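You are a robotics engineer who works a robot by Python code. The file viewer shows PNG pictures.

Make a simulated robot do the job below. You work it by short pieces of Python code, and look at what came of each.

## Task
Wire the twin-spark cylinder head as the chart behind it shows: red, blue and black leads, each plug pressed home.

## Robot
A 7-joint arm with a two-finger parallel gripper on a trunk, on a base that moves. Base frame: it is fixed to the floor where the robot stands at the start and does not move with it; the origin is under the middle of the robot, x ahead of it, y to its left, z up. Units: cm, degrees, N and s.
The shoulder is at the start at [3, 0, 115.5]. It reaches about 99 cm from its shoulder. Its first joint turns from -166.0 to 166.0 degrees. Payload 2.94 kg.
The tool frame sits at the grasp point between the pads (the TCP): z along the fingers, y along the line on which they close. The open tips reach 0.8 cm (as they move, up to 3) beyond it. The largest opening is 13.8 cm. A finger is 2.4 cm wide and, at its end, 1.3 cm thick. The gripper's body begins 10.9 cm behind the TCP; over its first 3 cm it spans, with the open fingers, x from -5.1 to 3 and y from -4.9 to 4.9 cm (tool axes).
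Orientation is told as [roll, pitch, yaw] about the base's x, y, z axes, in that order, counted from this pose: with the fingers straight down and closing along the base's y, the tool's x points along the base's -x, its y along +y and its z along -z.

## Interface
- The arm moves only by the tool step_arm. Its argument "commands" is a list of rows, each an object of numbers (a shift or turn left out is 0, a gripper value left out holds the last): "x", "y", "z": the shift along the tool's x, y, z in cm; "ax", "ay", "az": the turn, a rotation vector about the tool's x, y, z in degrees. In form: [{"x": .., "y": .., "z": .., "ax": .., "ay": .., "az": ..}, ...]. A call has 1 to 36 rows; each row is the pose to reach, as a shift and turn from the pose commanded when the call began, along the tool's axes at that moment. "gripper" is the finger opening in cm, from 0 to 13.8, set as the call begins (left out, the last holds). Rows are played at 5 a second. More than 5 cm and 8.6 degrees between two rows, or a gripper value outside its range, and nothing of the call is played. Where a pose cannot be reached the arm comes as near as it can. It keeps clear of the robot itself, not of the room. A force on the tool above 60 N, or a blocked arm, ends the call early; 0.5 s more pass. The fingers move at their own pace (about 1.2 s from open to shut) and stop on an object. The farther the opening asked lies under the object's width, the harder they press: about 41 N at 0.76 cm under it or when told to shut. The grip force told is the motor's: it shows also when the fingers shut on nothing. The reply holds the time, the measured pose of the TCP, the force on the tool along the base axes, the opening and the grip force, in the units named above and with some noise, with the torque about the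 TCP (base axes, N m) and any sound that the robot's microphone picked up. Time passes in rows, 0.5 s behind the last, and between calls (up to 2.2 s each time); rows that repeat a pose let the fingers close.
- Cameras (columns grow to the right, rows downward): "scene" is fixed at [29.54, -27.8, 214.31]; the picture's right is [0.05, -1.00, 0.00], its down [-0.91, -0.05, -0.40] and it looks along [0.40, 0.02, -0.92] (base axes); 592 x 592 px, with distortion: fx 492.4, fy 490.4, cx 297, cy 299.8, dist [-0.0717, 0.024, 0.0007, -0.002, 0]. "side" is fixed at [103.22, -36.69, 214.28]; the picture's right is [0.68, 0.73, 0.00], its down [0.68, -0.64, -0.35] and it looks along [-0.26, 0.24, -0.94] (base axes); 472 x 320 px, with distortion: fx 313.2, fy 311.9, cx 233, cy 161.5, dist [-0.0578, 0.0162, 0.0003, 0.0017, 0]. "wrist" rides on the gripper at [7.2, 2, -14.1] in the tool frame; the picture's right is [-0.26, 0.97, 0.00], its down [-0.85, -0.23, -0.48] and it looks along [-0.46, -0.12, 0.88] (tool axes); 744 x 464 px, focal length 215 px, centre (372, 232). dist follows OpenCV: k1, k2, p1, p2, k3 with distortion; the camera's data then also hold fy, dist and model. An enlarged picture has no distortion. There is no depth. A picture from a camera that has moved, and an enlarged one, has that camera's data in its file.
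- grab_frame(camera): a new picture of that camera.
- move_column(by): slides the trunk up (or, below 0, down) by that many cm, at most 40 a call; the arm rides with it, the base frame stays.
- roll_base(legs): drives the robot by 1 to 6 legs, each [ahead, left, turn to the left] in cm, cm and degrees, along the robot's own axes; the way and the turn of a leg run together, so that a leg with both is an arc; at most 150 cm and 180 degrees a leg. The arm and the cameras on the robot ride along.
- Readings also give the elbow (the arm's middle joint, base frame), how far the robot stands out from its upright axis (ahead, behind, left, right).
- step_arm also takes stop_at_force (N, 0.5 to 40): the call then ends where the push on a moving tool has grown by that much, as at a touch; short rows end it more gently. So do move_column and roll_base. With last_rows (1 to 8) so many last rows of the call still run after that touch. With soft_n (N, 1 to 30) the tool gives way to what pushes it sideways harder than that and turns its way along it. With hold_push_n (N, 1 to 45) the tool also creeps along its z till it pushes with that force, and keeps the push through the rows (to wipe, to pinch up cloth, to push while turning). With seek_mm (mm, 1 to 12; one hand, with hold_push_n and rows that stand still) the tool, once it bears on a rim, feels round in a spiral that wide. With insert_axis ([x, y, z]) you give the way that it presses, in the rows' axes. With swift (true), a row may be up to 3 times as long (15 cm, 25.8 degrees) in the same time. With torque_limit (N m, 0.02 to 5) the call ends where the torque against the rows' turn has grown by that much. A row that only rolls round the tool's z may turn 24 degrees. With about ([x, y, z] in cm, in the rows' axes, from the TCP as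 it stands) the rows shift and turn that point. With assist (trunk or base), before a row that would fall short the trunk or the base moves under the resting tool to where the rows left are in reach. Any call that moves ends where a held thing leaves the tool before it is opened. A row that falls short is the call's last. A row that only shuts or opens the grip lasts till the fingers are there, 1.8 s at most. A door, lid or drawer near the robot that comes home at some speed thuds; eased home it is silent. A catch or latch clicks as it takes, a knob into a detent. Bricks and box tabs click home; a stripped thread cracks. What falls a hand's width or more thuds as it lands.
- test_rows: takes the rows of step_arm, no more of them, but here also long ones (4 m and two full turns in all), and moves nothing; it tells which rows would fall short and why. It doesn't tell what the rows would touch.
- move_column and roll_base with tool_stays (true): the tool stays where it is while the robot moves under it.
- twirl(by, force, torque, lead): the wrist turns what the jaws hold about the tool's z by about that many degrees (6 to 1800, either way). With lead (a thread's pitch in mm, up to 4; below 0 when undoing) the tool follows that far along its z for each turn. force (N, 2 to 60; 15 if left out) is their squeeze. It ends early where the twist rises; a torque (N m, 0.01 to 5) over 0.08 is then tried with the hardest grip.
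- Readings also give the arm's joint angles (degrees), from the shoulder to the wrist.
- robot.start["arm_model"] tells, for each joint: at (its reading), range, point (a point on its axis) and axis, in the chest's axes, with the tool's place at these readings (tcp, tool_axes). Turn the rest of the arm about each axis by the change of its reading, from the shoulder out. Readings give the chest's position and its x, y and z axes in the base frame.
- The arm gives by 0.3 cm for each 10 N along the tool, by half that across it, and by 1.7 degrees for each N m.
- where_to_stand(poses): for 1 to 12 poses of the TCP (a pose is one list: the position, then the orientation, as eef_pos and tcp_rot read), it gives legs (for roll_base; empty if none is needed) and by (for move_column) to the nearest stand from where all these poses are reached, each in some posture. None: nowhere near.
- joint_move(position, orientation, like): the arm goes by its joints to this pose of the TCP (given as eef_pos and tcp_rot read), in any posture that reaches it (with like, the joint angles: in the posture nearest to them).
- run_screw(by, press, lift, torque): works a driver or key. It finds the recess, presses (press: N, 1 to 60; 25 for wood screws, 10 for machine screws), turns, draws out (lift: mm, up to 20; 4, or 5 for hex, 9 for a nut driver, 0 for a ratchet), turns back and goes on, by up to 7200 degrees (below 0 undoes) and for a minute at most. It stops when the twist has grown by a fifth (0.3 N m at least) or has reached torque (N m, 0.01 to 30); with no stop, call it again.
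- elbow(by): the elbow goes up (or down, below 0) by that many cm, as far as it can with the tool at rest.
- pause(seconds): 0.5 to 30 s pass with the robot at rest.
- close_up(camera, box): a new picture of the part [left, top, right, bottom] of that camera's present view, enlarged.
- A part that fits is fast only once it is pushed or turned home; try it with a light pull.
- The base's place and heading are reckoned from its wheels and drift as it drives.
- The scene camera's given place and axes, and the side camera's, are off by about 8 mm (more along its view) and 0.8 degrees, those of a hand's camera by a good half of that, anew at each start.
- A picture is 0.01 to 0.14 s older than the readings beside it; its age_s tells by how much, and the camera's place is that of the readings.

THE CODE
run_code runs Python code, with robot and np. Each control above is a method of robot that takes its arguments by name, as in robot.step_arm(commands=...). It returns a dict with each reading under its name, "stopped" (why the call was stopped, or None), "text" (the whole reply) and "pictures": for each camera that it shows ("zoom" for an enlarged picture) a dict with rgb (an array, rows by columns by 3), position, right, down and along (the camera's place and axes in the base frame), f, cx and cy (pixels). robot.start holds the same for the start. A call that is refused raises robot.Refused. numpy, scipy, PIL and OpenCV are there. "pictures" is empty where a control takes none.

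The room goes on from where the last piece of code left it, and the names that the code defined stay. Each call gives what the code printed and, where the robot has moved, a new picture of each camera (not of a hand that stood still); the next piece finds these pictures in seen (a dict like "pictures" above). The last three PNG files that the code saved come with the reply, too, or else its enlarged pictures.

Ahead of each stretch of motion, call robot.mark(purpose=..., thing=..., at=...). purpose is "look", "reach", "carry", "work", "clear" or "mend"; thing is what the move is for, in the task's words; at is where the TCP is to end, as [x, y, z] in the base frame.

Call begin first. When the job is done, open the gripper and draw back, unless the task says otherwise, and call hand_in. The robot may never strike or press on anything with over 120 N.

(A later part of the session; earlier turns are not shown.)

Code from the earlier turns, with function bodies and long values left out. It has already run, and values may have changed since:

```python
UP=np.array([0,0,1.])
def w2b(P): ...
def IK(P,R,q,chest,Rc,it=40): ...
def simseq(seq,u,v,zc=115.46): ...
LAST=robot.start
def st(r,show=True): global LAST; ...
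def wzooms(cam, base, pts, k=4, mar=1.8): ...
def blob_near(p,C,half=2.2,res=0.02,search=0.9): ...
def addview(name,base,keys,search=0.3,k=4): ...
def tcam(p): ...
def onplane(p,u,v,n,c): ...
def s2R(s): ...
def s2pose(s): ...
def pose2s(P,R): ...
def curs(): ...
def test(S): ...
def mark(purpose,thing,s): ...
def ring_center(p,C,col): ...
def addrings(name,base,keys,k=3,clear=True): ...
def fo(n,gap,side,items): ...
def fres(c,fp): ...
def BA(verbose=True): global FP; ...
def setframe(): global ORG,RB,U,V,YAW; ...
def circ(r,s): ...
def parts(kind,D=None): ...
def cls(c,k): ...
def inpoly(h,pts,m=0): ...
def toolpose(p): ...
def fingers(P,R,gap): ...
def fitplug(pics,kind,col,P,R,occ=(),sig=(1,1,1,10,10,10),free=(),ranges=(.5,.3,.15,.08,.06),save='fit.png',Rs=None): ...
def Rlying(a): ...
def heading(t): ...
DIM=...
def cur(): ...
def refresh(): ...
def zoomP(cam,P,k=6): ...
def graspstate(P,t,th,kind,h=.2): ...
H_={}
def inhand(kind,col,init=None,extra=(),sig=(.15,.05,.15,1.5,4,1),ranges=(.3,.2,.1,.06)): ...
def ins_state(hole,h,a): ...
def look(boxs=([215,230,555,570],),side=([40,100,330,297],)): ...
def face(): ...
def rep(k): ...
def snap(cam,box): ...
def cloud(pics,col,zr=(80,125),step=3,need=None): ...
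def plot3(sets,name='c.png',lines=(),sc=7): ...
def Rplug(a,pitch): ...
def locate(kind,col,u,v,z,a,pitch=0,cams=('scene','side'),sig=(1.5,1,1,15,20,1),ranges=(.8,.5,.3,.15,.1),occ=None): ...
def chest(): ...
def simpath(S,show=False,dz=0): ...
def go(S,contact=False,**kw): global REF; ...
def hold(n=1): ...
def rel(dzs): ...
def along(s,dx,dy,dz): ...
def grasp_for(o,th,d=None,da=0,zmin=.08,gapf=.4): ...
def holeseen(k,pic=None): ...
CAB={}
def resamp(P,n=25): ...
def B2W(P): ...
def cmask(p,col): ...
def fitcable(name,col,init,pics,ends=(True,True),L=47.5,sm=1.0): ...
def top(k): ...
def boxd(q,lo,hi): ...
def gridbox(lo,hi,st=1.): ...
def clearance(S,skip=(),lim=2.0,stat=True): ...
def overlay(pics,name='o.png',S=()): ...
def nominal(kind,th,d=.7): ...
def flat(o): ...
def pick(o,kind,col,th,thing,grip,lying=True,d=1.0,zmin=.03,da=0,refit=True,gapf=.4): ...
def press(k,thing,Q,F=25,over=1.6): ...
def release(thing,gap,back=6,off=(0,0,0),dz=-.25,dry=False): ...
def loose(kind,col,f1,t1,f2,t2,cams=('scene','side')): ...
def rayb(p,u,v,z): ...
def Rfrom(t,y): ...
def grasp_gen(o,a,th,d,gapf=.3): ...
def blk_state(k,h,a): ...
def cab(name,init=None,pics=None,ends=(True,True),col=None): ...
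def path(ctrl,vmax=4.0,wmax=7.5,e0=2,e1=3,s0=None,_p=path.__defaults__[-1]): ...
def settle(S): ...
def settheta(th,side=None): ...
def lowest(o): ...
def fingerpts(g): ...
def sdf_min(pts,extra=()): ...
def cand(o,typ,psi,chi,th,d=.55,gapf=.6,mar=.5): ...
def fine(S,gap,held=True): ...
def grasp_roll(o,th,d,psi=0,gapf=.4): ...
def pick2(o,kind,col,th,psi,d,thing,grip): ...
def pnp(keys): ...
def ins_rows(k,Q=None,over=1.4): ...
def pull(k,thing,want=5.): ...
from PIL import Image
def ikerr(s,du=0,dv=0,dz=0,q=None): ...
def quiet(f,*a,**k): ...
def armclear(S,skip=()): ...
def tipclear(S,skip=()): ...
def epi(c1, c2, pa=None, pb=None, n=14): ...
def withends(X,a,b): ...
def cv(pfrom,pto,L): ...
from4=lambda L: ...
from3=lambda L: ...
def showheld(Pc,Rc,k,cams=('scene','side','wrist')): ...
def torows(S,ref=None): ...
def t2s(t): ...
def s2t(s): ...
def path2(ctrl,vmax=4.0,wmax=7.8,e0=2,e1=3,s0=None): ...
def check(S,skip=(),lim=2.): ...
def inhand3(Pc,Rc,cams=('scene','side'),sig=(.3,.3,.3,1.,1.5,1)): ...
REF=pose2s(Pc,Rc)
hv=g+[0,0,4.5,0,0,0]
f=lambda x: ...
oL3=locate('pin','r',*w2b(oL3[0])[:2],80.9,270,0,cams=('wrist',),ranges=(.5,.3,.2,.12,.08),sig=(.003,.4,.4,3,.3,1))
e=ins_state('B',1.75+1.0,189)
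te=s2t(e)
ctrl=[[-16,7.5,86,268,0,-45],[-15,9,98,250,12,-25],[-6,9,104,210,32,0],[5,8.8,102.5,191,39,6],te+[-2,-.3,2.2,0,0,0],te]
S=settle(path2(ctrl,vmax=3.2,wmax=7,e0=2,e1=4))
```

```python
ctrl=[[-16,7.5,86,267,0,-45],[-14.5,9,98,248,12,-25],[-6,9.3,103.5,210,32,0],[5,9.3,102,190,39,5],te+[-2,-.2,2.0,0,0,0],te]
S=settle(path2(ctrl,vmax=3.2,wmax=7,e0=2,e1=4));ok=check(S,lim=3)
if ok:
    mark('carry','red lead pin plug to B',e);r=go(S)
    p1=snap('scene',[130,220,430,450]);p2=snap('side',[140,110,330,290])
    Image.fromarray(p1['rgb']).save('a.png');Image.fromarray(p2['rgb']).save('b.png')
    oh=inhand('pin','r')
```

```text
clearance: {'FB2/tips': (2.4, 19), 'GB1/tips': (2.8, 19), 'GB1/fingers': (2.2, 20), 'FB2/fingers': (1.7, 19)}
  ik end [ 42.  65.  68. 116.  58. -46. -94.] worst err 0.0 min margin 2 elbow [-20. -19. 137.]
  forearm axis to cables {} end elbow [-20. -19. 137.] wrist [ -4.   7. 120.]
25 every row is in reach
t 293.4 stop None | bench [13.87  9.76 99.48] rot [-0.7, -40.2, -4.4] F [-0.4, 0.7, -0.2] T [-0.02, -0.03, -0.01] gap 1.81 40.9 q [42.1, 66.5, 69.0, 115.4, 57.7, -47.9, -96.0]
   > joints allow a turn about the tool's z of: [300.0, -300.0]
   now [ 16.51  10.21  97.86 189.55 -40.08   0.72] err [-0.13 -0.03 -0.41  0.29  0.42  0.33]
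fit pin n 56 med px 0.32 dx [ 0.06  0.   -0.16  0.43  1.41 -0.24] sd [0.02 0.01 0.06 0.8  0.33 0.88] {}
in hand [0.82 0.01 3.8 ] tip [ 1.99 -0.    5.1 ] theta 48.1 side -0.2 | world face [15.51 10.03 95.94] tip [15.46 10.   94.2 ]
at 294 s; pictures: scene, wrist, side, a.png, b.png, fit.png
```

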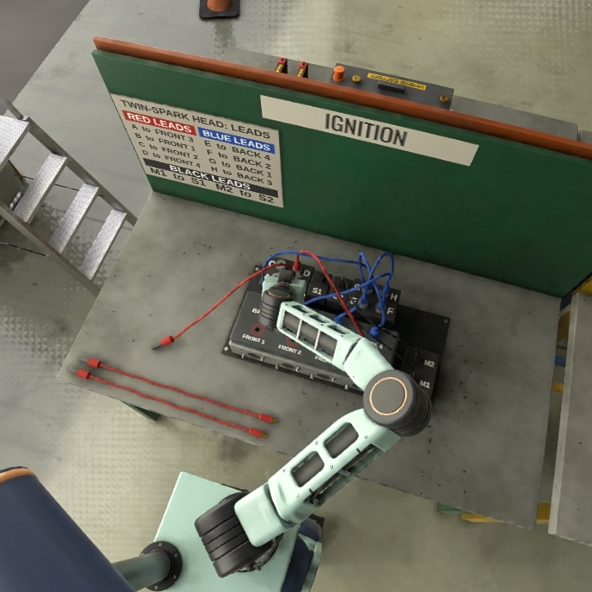

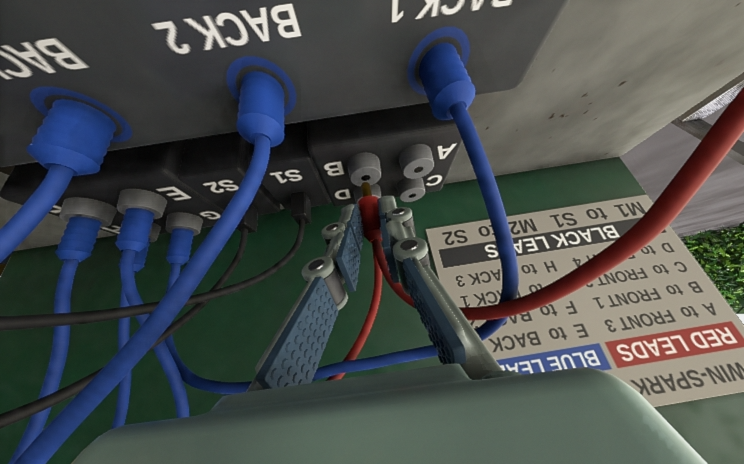

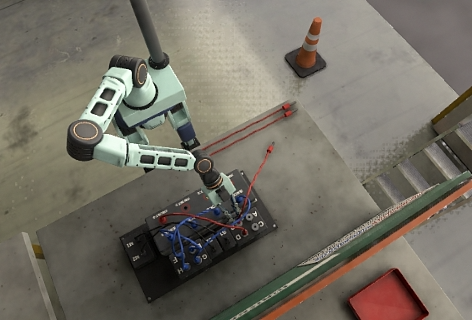

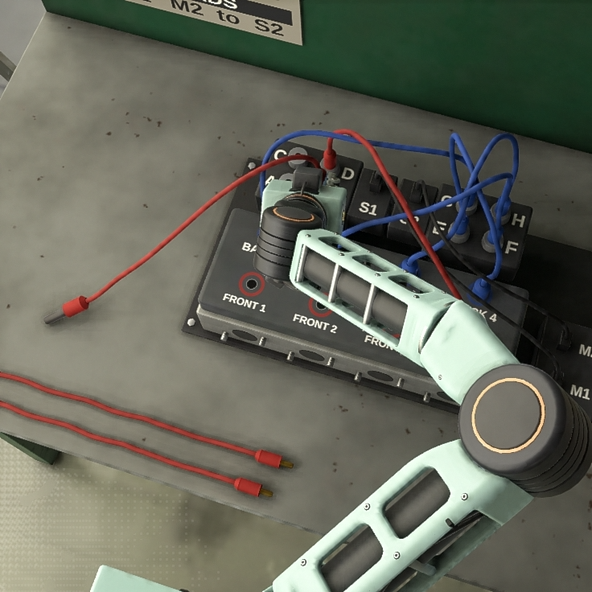

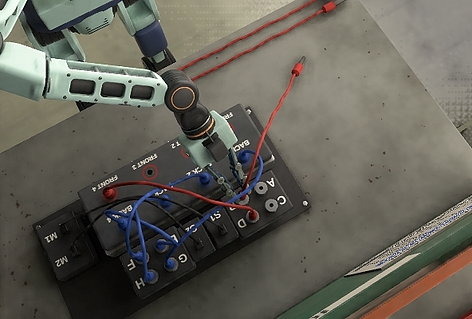

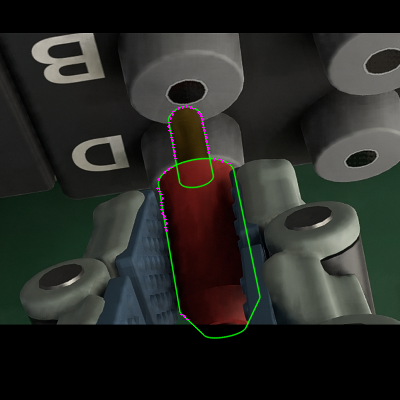

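```python
Pc,Rc=pnp(['A','B','C']);print(pose2s(Pc,Rc),REF)
pp,rr=inhand3(Pc,Rc,cams=('side',))
Hs=dict(H_);H_['p'],H_['r']=pp,rr;showheld(Pc,Rc,'B');H_.update(Hs)
```

```text
A [-0.17  0.04] 0.997 True | B [-0.18  0.04] 0.992 True | C [-0.21  0.02] 0.982 True | 
 pose corr (bench) [ 0.07 -0.05  0.07] [-0.03 -0.03 -0.  ] sd [0.06 0.03 0.04] cost 1.7
[ 16.58  10.15  97.94 189.57 -40.11   0.76] [ 16.51  10.21  97.86 189.55 -40.08   0.72]
fit pin n 90 med px 0.65 dx [-0.03 -0.03  0.1  -0.26  0.   -0.04] sd [0.01 0.   0.02 0.68 0.26 0.75] {}
in hand [ 0.79 -0.02  3.9 ] tip [ 1.96 -0.02  5.2 ] theta 48.1 side -0.0 world tip [15.62  9.94 94.21]
tip [15.62  9.94 94.21]
at 297 s; pictures: fit.png, h.png
```

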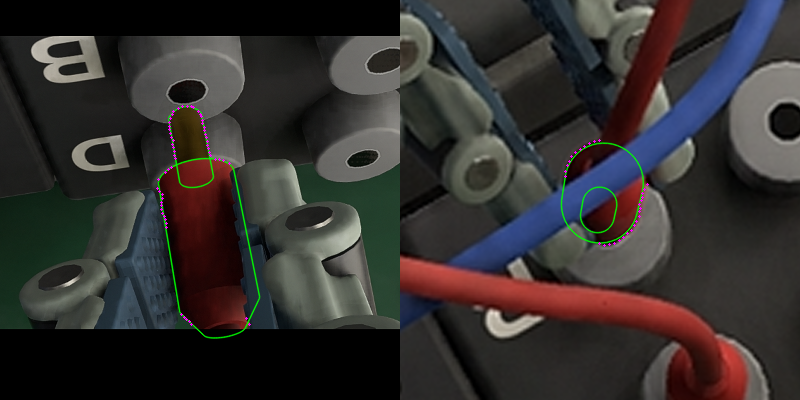

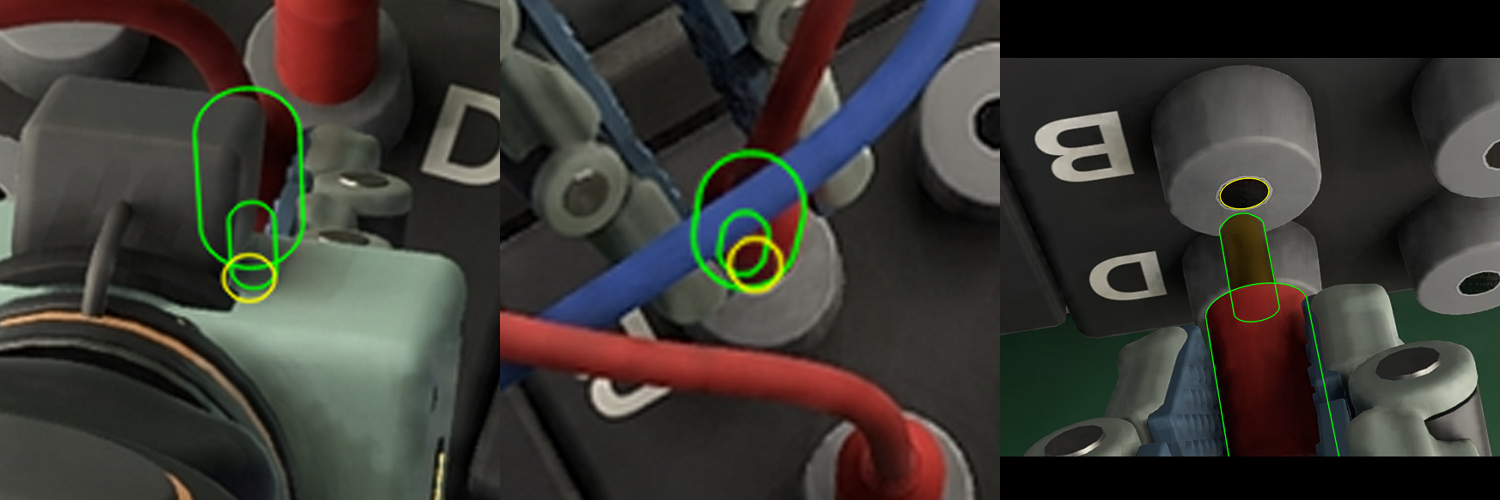

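```python
H_['p']=np.array([.78,-.01,3.93]);H_['r']=rr;settheta(48.5,0.)
REF=pose2s(Pc,Rc)
ok=press('B','red lead pin plug into B',None,over=1.9);print(ok)
if ok: ok2=pull('B','red lead pin plug in B')
p1=snap('scene',[130,220,430,450]);p2=snap('side',[140,110,330,290])
Image.fromarray(p1['rgb']).save('a.png');Image.fromarray(p2['rgb']).save('b.png')
```

```text
t 299.8 stop stopped in row 12: the force on the tool changed by as much as was asked; the commanded pose now lies on the row's line, as far along as the tool got | bench [13.74  9.87 96.8 ] rot [0.3, -42.7, -4.4] F [-1.2, -0.4, 4.4] T [-0.06, -0.01, 0.01] gap 1.81 40.9 q [42.3, 70.4, 66.5, 116.3, 48.2, -47.7, -90.9]
   > joints allow a turn about the tool's z of: [300.0, -300.0]
   > heard: snap
   > stopped in row 12: the force on the tool changed by as much as was asked; the commanded pose now lies on the row's line, as far along as the tool got
   now [ 16.62  10.31  95.4  189.66 -42.58  -0.16] err [-0.02  0.06  1.77  0.09 -1.08 -0.16]
   face rel hole [ 0.01  0.07 -0.14] force bench [-1.07 -0.67  4.4 ]
True
t 300.6 stop None | bench [13.88  9.81 96.93] rot [0.6, -41.6, -5.0] F [1.9, 1.8, -3.8] T [-0.01, -0.09, 0.03] gap 1.81 40.6 q [42.0, 69.7, 66.5, 115.8, 50.4, -47.2, -91.6]
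   > mean force: [2.64, 1.36, -3.63]
   > joints allow a turn about the tool's z of: [300.0, -300.0]
   now [ 16.77  10.32  95.37 189.07 -41.6   -0.54] err [ 0.15  0.01 -0.49 -0.59  0.98 -0.38]
   face rel hole [ 0.12  0.09 -0.15] force bench [ 1.42  2.2  -3.8 ]
   HOLDS -0.01
at 301 s; pictures: scene, wrist, side, a.png, b.png
```

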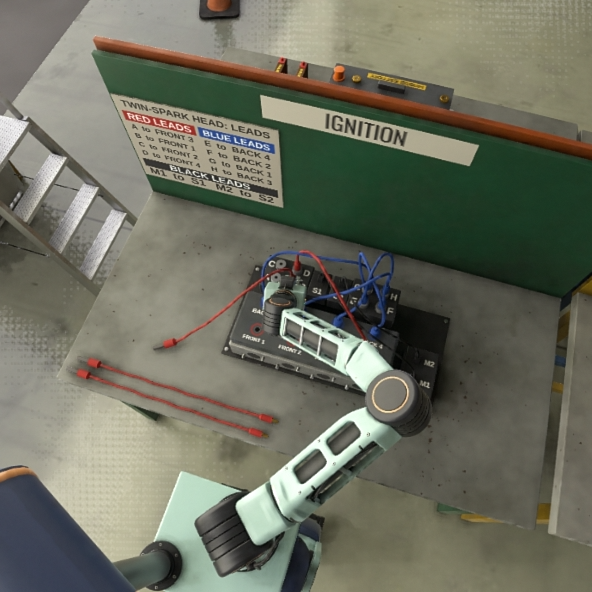

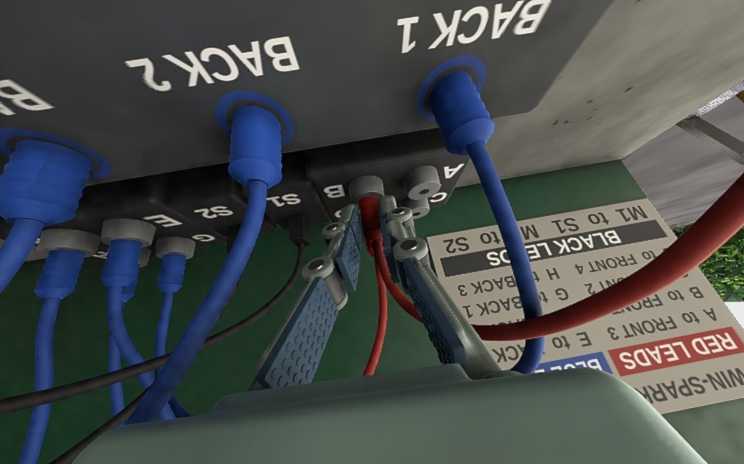

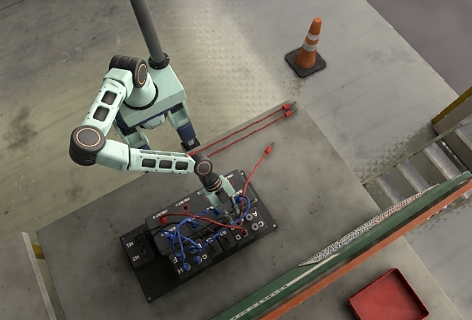

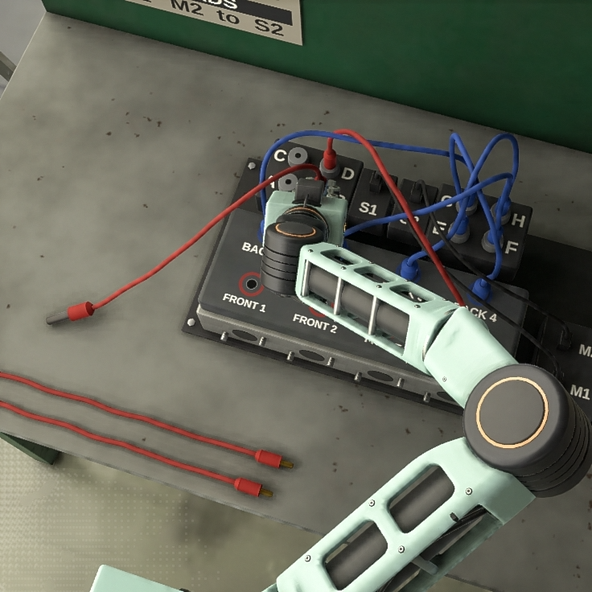

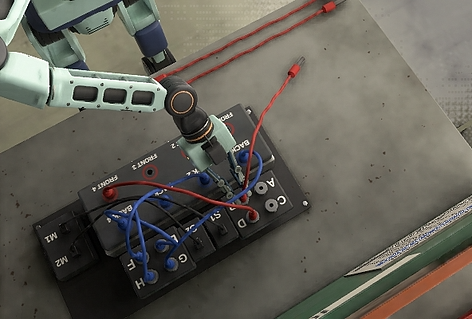

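```python
oB=loose('boot','r',(68,314),(47,321),(298,65),(304,57))
X=epi([(322,180),(315,168),(300,166),(270,178),(230,208),(185,250),(140,281),(93,307)],[(240,195),(244,185),(250,165),(258,145),(272,112),(283,92),(291,76)])
cab('RB',np.vstack([top('B'),X[1:]]),[p1,p2],ends=(True,False),col='r')
for k in ('GB1','DF4','FB2'): cab(k,pics=[p1,p2])
overlay([p1,p2])
```

```text
[-8.89 41.44 81.98] [0.16 0.16] [-10.49  44.5   80.64] [0.18 0.18]
fit boot n 296 med px 0.29 dx [-0.42 -0.05 -0.45  0.01  3.5  -1.44] sd [0.01 0.   0.01 0.11 0.28 1.21] {}
face [-8.67 40.92 81.75] heading 117.7 pitch 17.7 tip [-10.41  44.23  80.56]
RB [[15.9, 10.1, 97.1], [14.5, 11.5, 102.5], [10.3, 14.9, 104.5], [6.3, 18.7, 102.6], [3.3, 22.2, 98.8], [0.7, 25.5, 94.6], [-1.7, 29.1, 90.6], [-4.0, 33.1, 86.8], [-6.9, 37.1, 83.5]]
GB1 [[7.8, 15.0, 96.1], [9.2, 15.8, 101.7], [13.0, 15.7, 106.2], [16.5, 11.5, 108.1], [17.2, 5.6, 108.1], [17.7, -0.3, 108.4], [19.0, -6.0, 107.4], [20.0, -9.6, 103.1], [20.2, -10.1, 97.2]]
DF4 [[0.2, -14.9, 96.1], [1.9, -13.2, 101.5], [3.3, -9.9, 106.2], [6.4, -5.9, 109.3], [10.4, -1.7, 110.4], [14.7, 2.5, 110.3], [18.2, 6.5, 107.9], [19.7, 9.3, 103.0], [20.2, 10.1, 97.1]]
FB2 [[7.8, 4.8, 96.1], [7.8, 2.7, 101.7], [8.3, -1.0, 106.3], [8.7, -5.1, 110.6], [10.2, -9.3, 114.4], [14.4, -13.2, 114.1], [16.7, -14.5, 109.0], [16.2, -14.5, 103.1], [15.7, -14.9, 97.2]]
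at 301 s; pictures: fit.png, o.png
```

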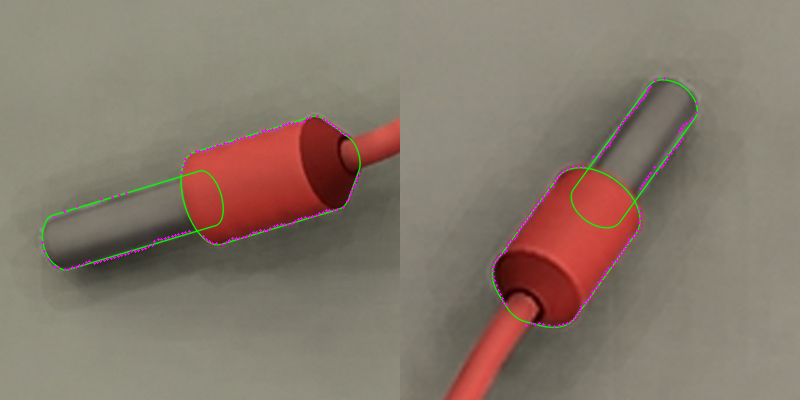

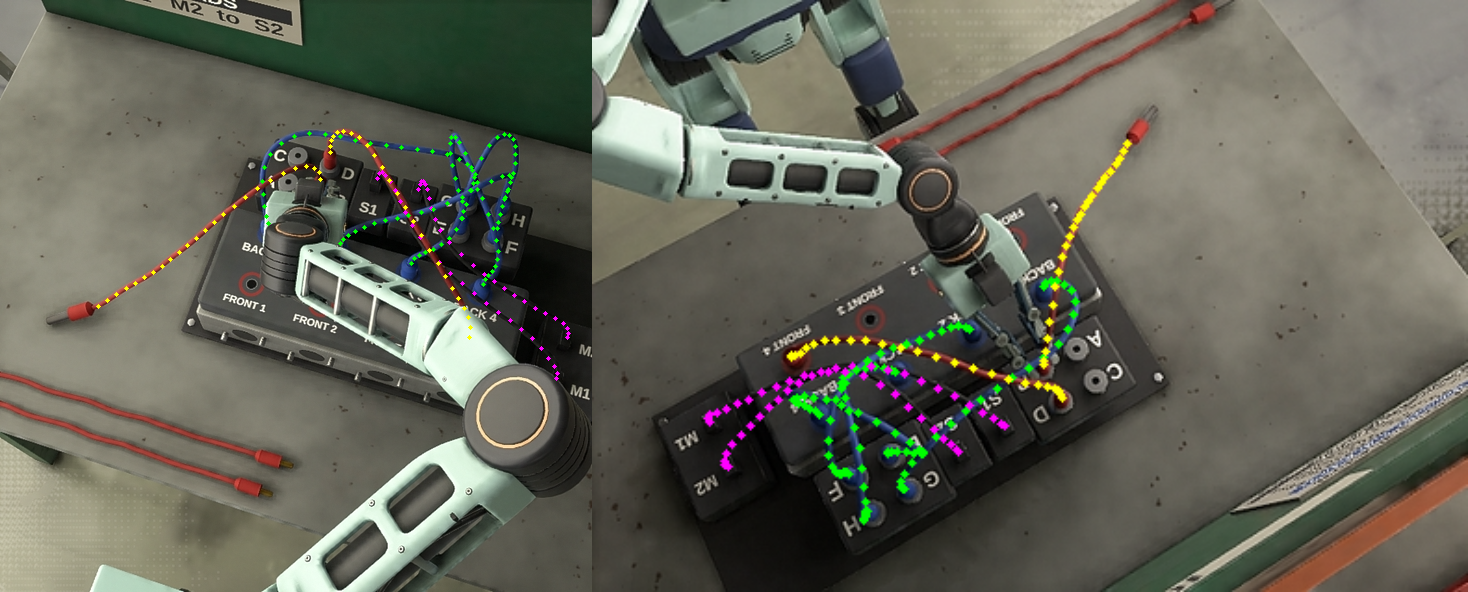

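```python
CAB['RB']=(CAB['RB'][0][:-2],'r')
n0=REF+[0,0,-.45,0,0,0]
for th,psi in ((50,0),(50,-10),(50,10),(46,-10)):
    g=grasp_roll(oB,th,1.0,psi);hv=along(g,0,0,-3)+[0,0,3,0,0,0];print(th,psi,g,quiet(fine,[g],3,False),quiet(clearance,[g,hv],lim=3.5))
```

```text
50 0 [ -7.67  39.01  81.39 117.66  32.35   0.  ] 1.4 {('RB', 'fingers'): (2.1, 0), ('RB', 'palm'): (2.9, 0), ('RB', 'box'): (0.9, 0), ('RB', 'wrist'): (3.2, 0), ('RB', 'j6'): (3.3, 0)}
50 -10 [ -7.52  39.09  81.4  126.65  31.6  -11.2 ] 1.0 {('RB', 'fingers'): (2.2, 0), ('RB', 'palm'): (3.0, 0), ('RB', 'box'): (1.0, 0), ('RB', 'wrist'): (3.5, 0)}
50 10 [ -7.83  38.93  81.4  108.68  31.6   11.2 ] 1.0 {('RB', 'fingers'): (2.1, 0), ('RB', 'palm'): (2.8, 0), ('RB', 'box'): (0.8, 0), ('RB', 'wrist'): (3.1, 0), ('RB', 'j6'): (3.2, 0)}
46 -10 [ -7.47  38.99  81.44 125.77  27.67 -10.77] 1.0 {('RB', 'fingers'): (2.5, 0), ('RB', 'box'): (2.0, 0)}
at 301 s; pictures: none, as the robot has not moved
```

```python
g=grasp_roll(oB,47,1.0,-6);hv=along(g,0,0,-3)+[0,0,3,0,0,0];th_=s2t(hv);print(th_)
t1=s2t(along(n0,0,0,-5));t2=s2t(along(n0,0,0,-13))
ctrl=[t1,t2,[-1,9,108,178,28,10],[-8,22,105,148,5,20],[-7.5,35,95,124,-8,26],th_+[0,0,2,0,0,0],th_]
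S=np.vstack([[n0,n0],settle(path2(ctrl,s0=n0,vmax=3.8,wmax=7.5,e0=2,e1=2))]);ok=check(S,lim=2.5)
```

```text
[ -7.05  37.58  87.03 120.98  -9.89  28.07]
  clearance: {'GB1/fingers': (2.5, 3), 'FB2/fingers': (1.9, 4), 'RB/tips': (0.5, 2), 'RB/fingers': (1.0, 1), 'packL/tips': (0.3, 1), 'packL/fingers': (2.2, 0)}
  ik end [ 15.  78.  65. 100. 122. -39. -56.] worst err 0.0 min margin 11 elbow [-12.  -6. 129.]
  forearm axis to cables {} end elbow [-12.  -6. 129.] wrist [ -3.  24. 114.]
23 every row is in reach
at 301 s; pictures: scene, wrist, side
```

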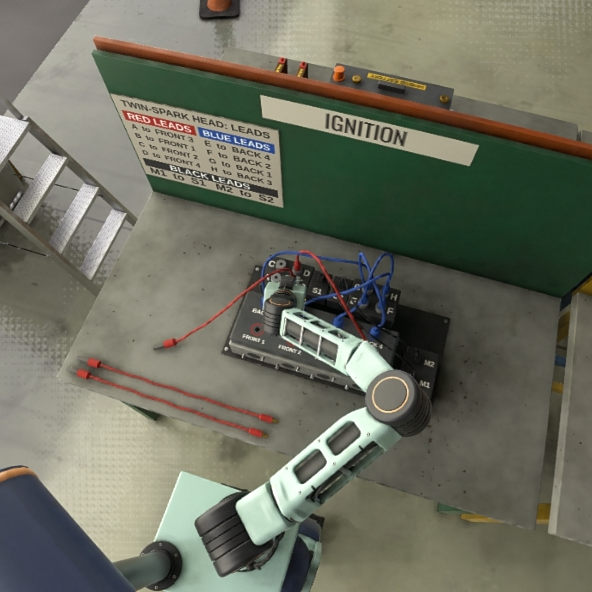

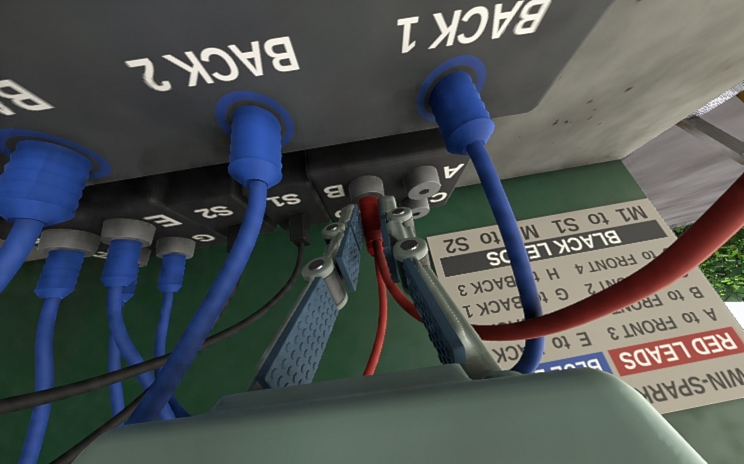

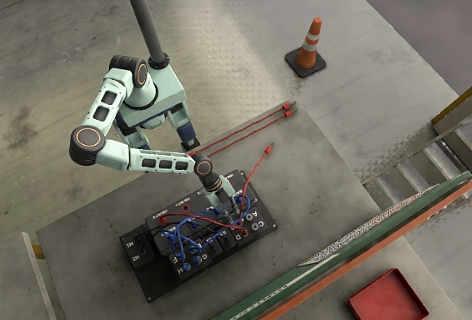

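```python
mark('reach','red lead boot (lead from B), after letting go at B',hv);r=go(S,gripper=2.9)
oB2=locate('boot','r',*w2b(oB[0]),117.7,17.7,cams=('wrist',),ranges=(.8,.5,.3,.2,.12,.08),sig=(.02,.4,.4,4,3,1))
```

```text
t 305.6 stop None | bench [-7.03 37.15 90.42] rot [5.5, 29.5, -72.1] F [-0.5, 0.1, -1.0] T [-0.01, 0.01, 0.0] gap 2.9 0.0 q [15.9, 79.2, 66.6, 99.1, 121.0, -41.5, -55.2]
   > joints allow a turn about the tool's z of: [250.0, -120.0]
   now [ -7.06  37.62  87.24 121.72  29.57  -5.55] err [-0.01  0.05  0.21 -0.97  0.47  0.99]
fit boot n 178 med px 0.82 dx [ 0.01 -0.14 -0.02 -0.01  0.43 20.29] sd [0.02 0.   0.01 0.06 0.18 0.75] {}
face [-8.79 40.84 81.76] heading 117.6 pitch 17.3 tip [-10.53  44.16  80.59]
at 306 s; pictures: scene, wrist, side, fit.png
```

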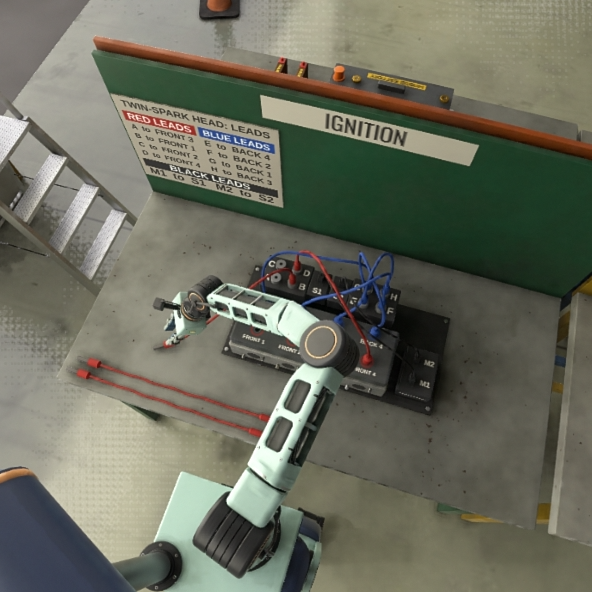

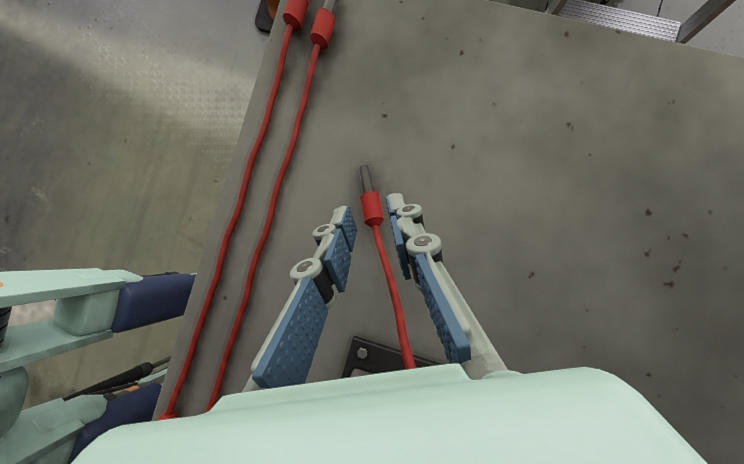

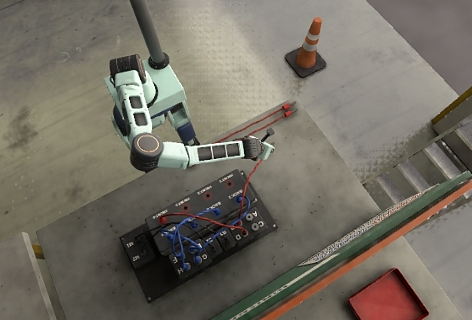

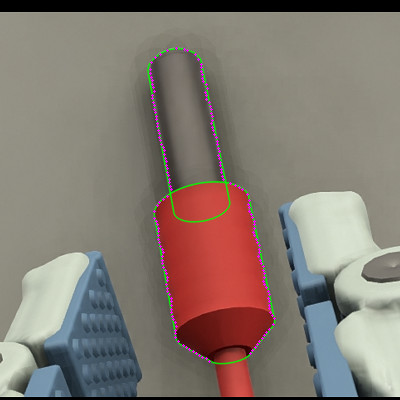

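```python
def pick3(o,kind,col,th,psi,d,thing,grip):
    g=grasp_roll(o,th,d,psi);h=REF[2]-g[2]
    S=path([g+[0,0,h*.35,0,0,0]+np.r_[along(g,0,0,-1)-g],g],vmax=1.6,e0=1,e1=2)
    if fine(S,LAST['finger_gap'],False)<.05: print('too close');return
    mark('reach',thing,g);r=go(S,contact=True)
    if abs(r['wrist_force'][2])>6 or np.abs(curs()[:3]-g[:3]).max()>.35: print('   not closing: check');return None
    go(hold(2),contact=True,gripper=grip)
    return inhand(kind,col,init=o[:2],sig=(.2,.15,.2,3,4,1))
oB2=(oB2[0]+.1*UP,oB2[1])
oh=pick3(oB2,'boot','r',47,-6,1.0,'red lead boot (lead from B)',1.0)
```

```text
[(6.4, 0), (5.1, 0), (3.9, 0), (2.6, 0), (1.7, 0), (1.3, 0)]
t 307.1 stop None | bench [-7.66 38.42 84.76] rot [6.4, 29.4, -71.1] F [-0.2, 1.1, -0.7] T [0.04, 0.0, -0.01] gap 2.9 0.1 q [12.3, 84.0, 62.0, 96.2, 116.7, -36.9, -55.1]
   > joints allow a turn about the tool's z of: [260.0, -120.0]
   now [ -7.47  38.93  81.73 122.79  29.37  -6.55] err [ 0.2   0.02  0.21  0.14 -0.09  0.03]
t 308.1 stop None | bench [-7.67 38.41 84.77] rot [6.5, 29.4, -71.1] F [-0.9, 0.1, -0.5] T [0.02, -0.01, 0.02] gap 2.15 39.8 q [12.3, 84.0, 62.0, 96.2, 116.7, -36.9, -55.1]
   > mean force: [0.15, 0.0, 0.09]
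   > joints allow a turn about the tool's z of: [260.0, -120.0]
   now [ -7.47  38.92  81.74 122.8   29.34  -6.57] err [ 0.2   0.02  0.22  0.14 -0.12  0.01]
fit boot n 95 med px 0.35 dx [-0.02  0.15  0.05  1.49  1.87 -0.15] sd [0.01 0.   0.02 0.92 0.92 0.96] {}
in hand [ 0.89 -0.04  4.05] tip [ 3.66 -0.11  6.83] theta 45.0 side -1.0 | world face [-8.66 40.92 81.83] tip [-10.5   44.23  80.77]
at 308 s; pictures: scene, wrist, side, fit.png
```

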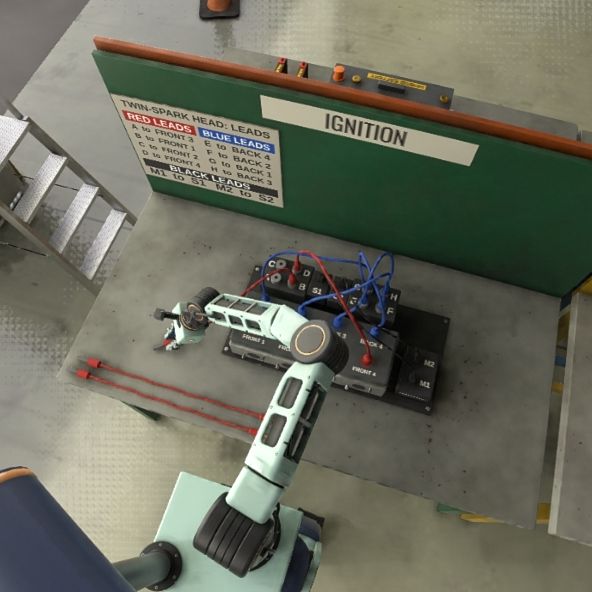

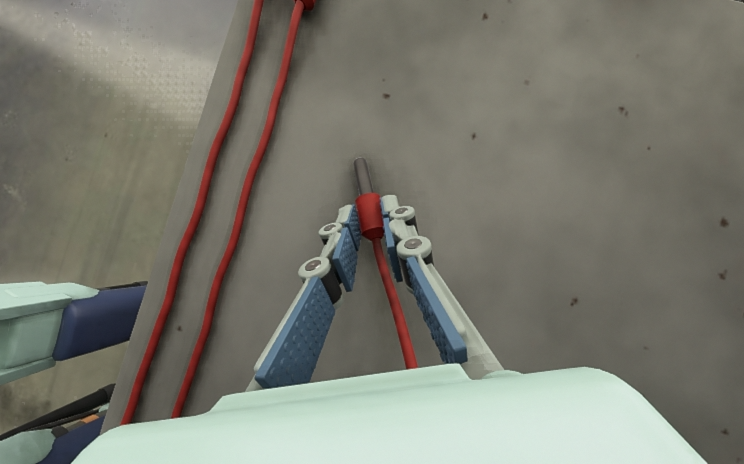

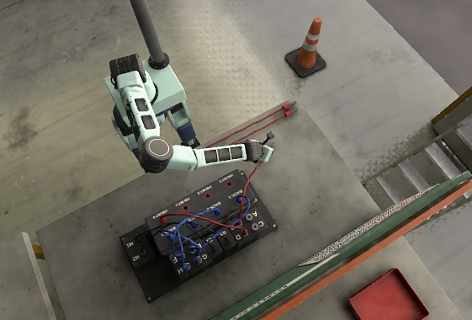

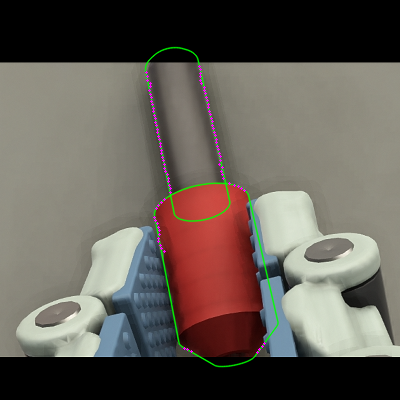

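```python
H_['p']=np.array([.89,-.02,4.04]);settheta(46.5,-.5)
e=ins_state('F1',3.93+1.0,165);te=s2t(e);print(e,te,s2t(REF))
ctrl=[[-8,38.5,88,123,-8,25],[-11,32,99,135,2,8],[-11,20,104,155,18,-6],te+[-3,.5,3,-2,-4,0],te+[0,0,1.2,0,0,0],te]
S=settle(path2(ctrl,vmax=3.0,wmax=7,e0=2,e1=3));ok=check(S,skip=('RB',),lim=3);tipclear(S,('RB',));fine(S[::2],2.15)
check(np.vstack([S[:-1],e+[0,0,-3,0,0,0],e+[0,0,-6,0,0,0]]),skip=('RB',))
```

```text
[  0.8   14.81  99.65 164.53 -43.5   -0.69] [  0.8   14.81  99.65 164.8   42.12 -10.87] [ -7.66  38.9   81.52 120.92 -10.03  28.41]
  clearance: {}
  ik end [ 11.  42.  54. 135.  68. -64. -38.] worst err 0.0 min margin 11 elbow [-21.  -2. 148.]
  forearm axis to cables {} end elbow [-21.  -2. 148.] wrist [-20.  20. 121.]
19 every row is in reach
  plug axis to cables {}
[(0.8, 0), (5.0, 0), (9.4, 0), (12.2, 2), (11.4, 2), (9.6, 2), (6.3, 2), (3.6, 2), (1.7, 2), (1.0, 2)]
  clearance: {'head/tips': (-0.3, 19), 'head/fingers': (1.4, 19)}
  ik end [  6.  52.  47. 134.  58. -68. -31.] worst err 0.0 min margin 11 elbow [-17.  -1. 143.]
  forearm axis to cables {} end elbow [-17.  -1. 143.] wrist [-20.  20. 115.]
20 every row is in reach
at 308 s; pictures: scene, wrist, side
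```

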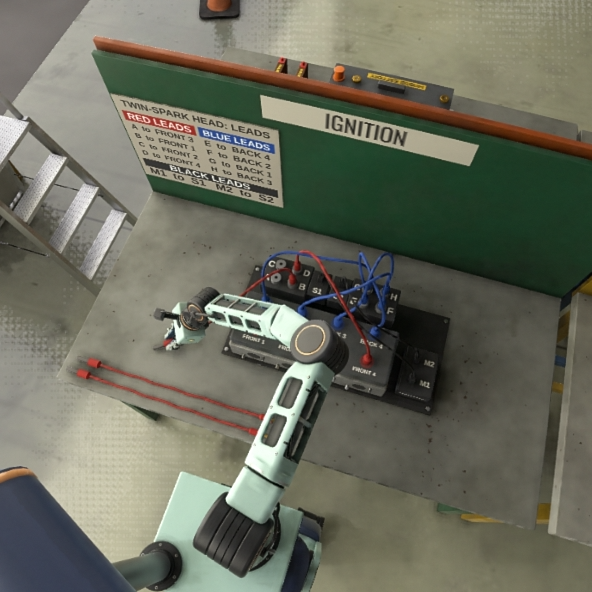

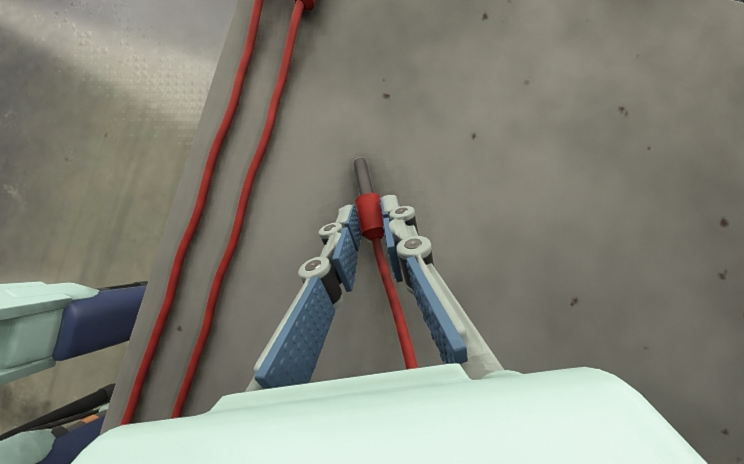

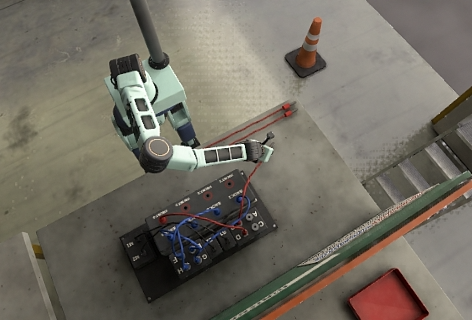

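```python
mark('carry','red lead boot to FRONT 1',e);r=go(S)
p1=snap('scene',[200,210,430,400]);p2=snap('side',[140,150,300,290])
Image.fromarray(p1['rgb']).save('a.png');Image.fromarray(p2['rgb']).save('b.png')
def inhand3(Pc,Rc,cams=('scene','side'),sig=(.3,.3,.3,1.,1.5,1)):
    P,R=cur();p0,r0=Rc@H_['p']+Pc,Rc@H_['r'];mid=p0+r0[:,2]*(DIM[H_['kind']]['Lp']-2.)/2
    p=dict(zoomP('wrist',mid));M=Rc@R.T;p['position']=Pc+M@(np.array(p['position'])-P)
    for n in('right','down','along'): p[n]=M@np.array(p[n])
    o=fitplug([p]+[zoomP(c,p0) for c in cams],H_['kind'],H_['col'],p0,r0,occ=fingers(Pc,Rc,LAST['finger_gap']),sig=sig,ranges=(.3,.2,.12,.08),Rs=Rc)
    pp,rr=Rc.T@(o[0]-Pc),Rc.T@o[1];t=rr[:,2]
    print('in hand',pp,'tip',pp+t*DIM[H_['kind']]['Lp'],'theta %.1f side %.1f'%(np.degrees(np.arctan2(t[2],t[0])),np.degrees(np.arcsin(t[1]))),'world tip',w2b(o[0]+o[1][:,2]*DIM[H_['kind']]['Lp']))
    return pp,rr
Pc,Rc=pnp(['F1','F2']);print(pose2s(Pc,Rc),REF)
pp,rr=inhand3(Pc,Rc)
```

```text
t 312.2 stop None | bench [ -2.    15.44 101.  ] rot [0.9, -43.6, -29.4] F [-0.4, 0.2, -0.3] T [-0.01, 0.0, 0.0] gap 2.15 39.7 q [11.2, 42.3, 54.5, 135.5, 67.7, -64.1, -37.6]
   > joints allow a turn about the tool's z of: [240.0, -140.0]
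   now [  0.85  14.75  99.59 164.46 -43.67  -0.83] err [ 0.04 -0.07 -0.06 -0.06 -0.17 -0.14]
F1 [-0.12 -0.08] 0.997 True | F2 [-0.13  0.02] 0.995 True | 
 pose corr (bench) [0.01 0.12 0.1 ] [-0.03 -0.   -0.02] sd [0.06 0.04 0.05] cost 0.7
[  0.86  14.86  99.68 164.47 -43.68  -0.79] [  0.85  14.75  99.59 164.46 -43.67  -0.83]
fit boot n 174 med px 0.26 dx [-0.06  0.01  0.08  0.17  0.42 -0.46] sd [0.   0.   0.01 0.73 0.13 0.76] {}
in hand [ 0.87 -0.03  4.09] tip [ 3.59 -0.09  6.92] theta 46.1 side -0.9 world tip [ 0.14 15.02 93.53]
at 312 s; pictures: scene, wrist, side, a.png, b.png, fit.png
```

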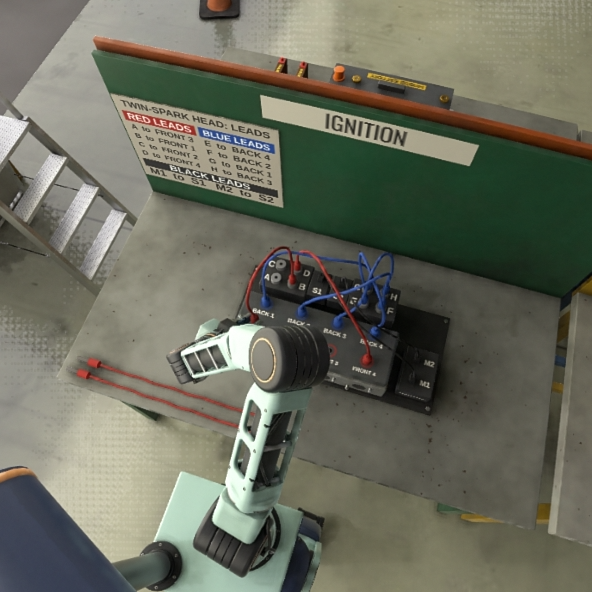

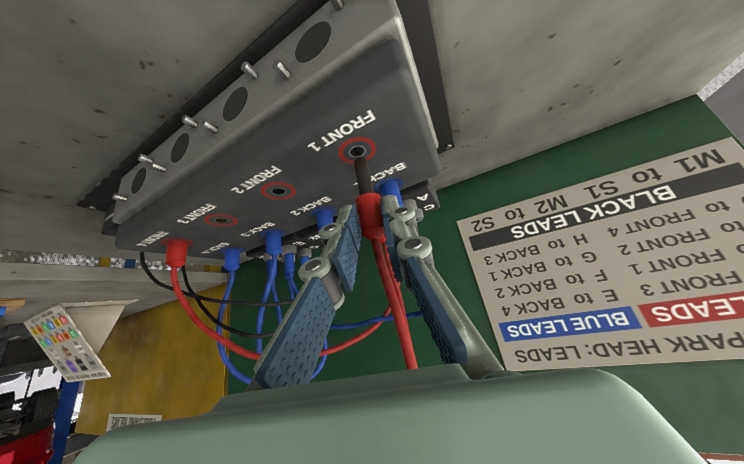

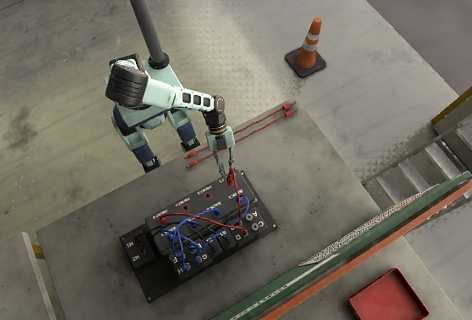

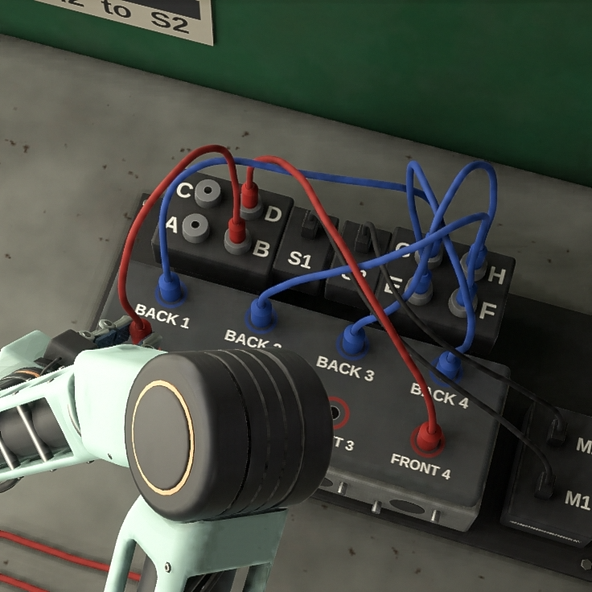

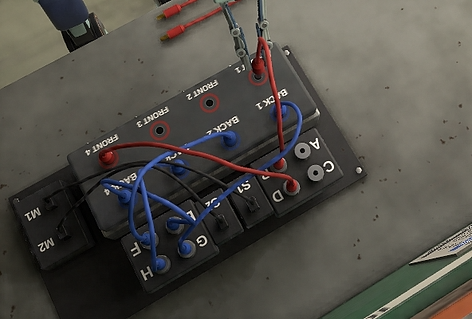

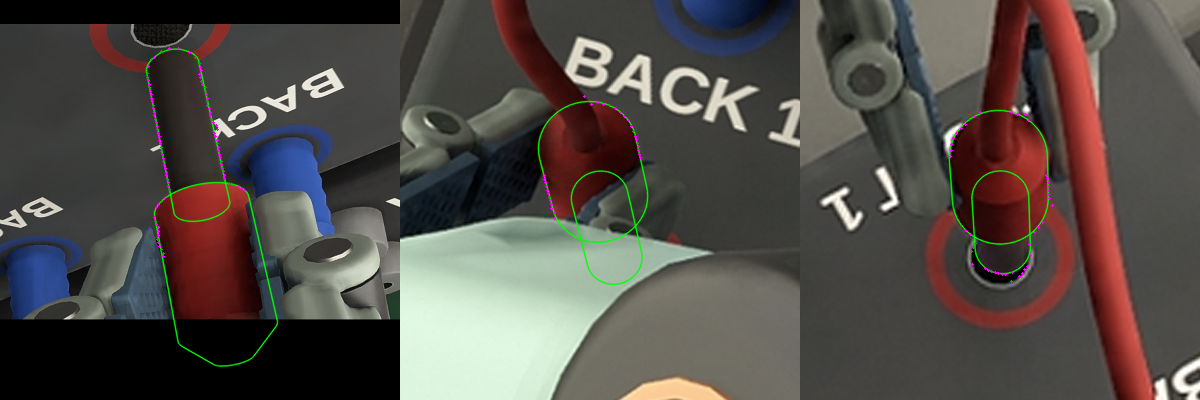

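```python
H_['p']=pp.copy();H_['r']=rr;settheta(46.2,-.6)
REF=pose2s(Pc,Rc)
ok=press('F1','red lead boot into FRONT 1',None,over=1.7);print(ok)
if ok: ok2=pull('F1','red lead boot in FRONT 1')
p1=snap('scene',[200,210,430,400]);p2=snap('side',[140,150,300,290])
Image.fromarray(p1['rgb']).save('a.png');Image.fromarray(p2['rgb']).save('b.png')
```

```text
t 316.0 stop stopped in row 16: the force on the tool changed by as much as was asked; the commanded pose now lies on the row's line, as far along as the tool got | bench [-2.23 15.73 96.12] rot [0.7, -44.2, -29.3] F [-1.4, -1.2, 2.9] T [-0.06, -0.03, -0.02] gap 2.15 40.2 q [6.6, 51.0, 48.2, 134.4, 59.6, -68.7, -31.3]
   > joints allow a turn about the tool's z of: [240.0, -340.0]
   > heard: snap
   > stopped in row 16: the force on the tool changed by as much as was asked; the commanded pose now lies on the row's line, as far along as the tool got
   now [  0.73  14.87  94.73 164.39 -44.07  -0.73] err [ 0.03  0.03  1.69 -0.07 -0.27  0.1 ]
   face rel hole [ 0.04  0.02 -0.02] force bench [-1.07 -1.5   2.9 ]
True
t 316.9 stop None | bench [-2.18 15.54 96.  ] rot [0.9, -43.4, -29.4] F [0.6, 0.1, -9.2] T [0.06, 0.05, 0.03] gap 2.15 40.2 q [7.1, 50.5, 48.4, 134.4, 60.1, -67.6, -31.9]
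   > mean force: [0.58, -0.22, -7.94]
   > joints allow a turn about the tool's z of: [240.0, -340.0]
   now [  0.77  14.83  94.61 164.51 -43.47  -0.78] err [ 0.04 -0.04 -0.51  0.11  0.6  -0.05]
   face rel hole [ 0.05 -0.01 -0.13] force bench [ 0.56  0.24 -9.2 ]
   HOLDS -0.11
at 317 s; pictures: scene, wrist, side, a.png, b.png
```

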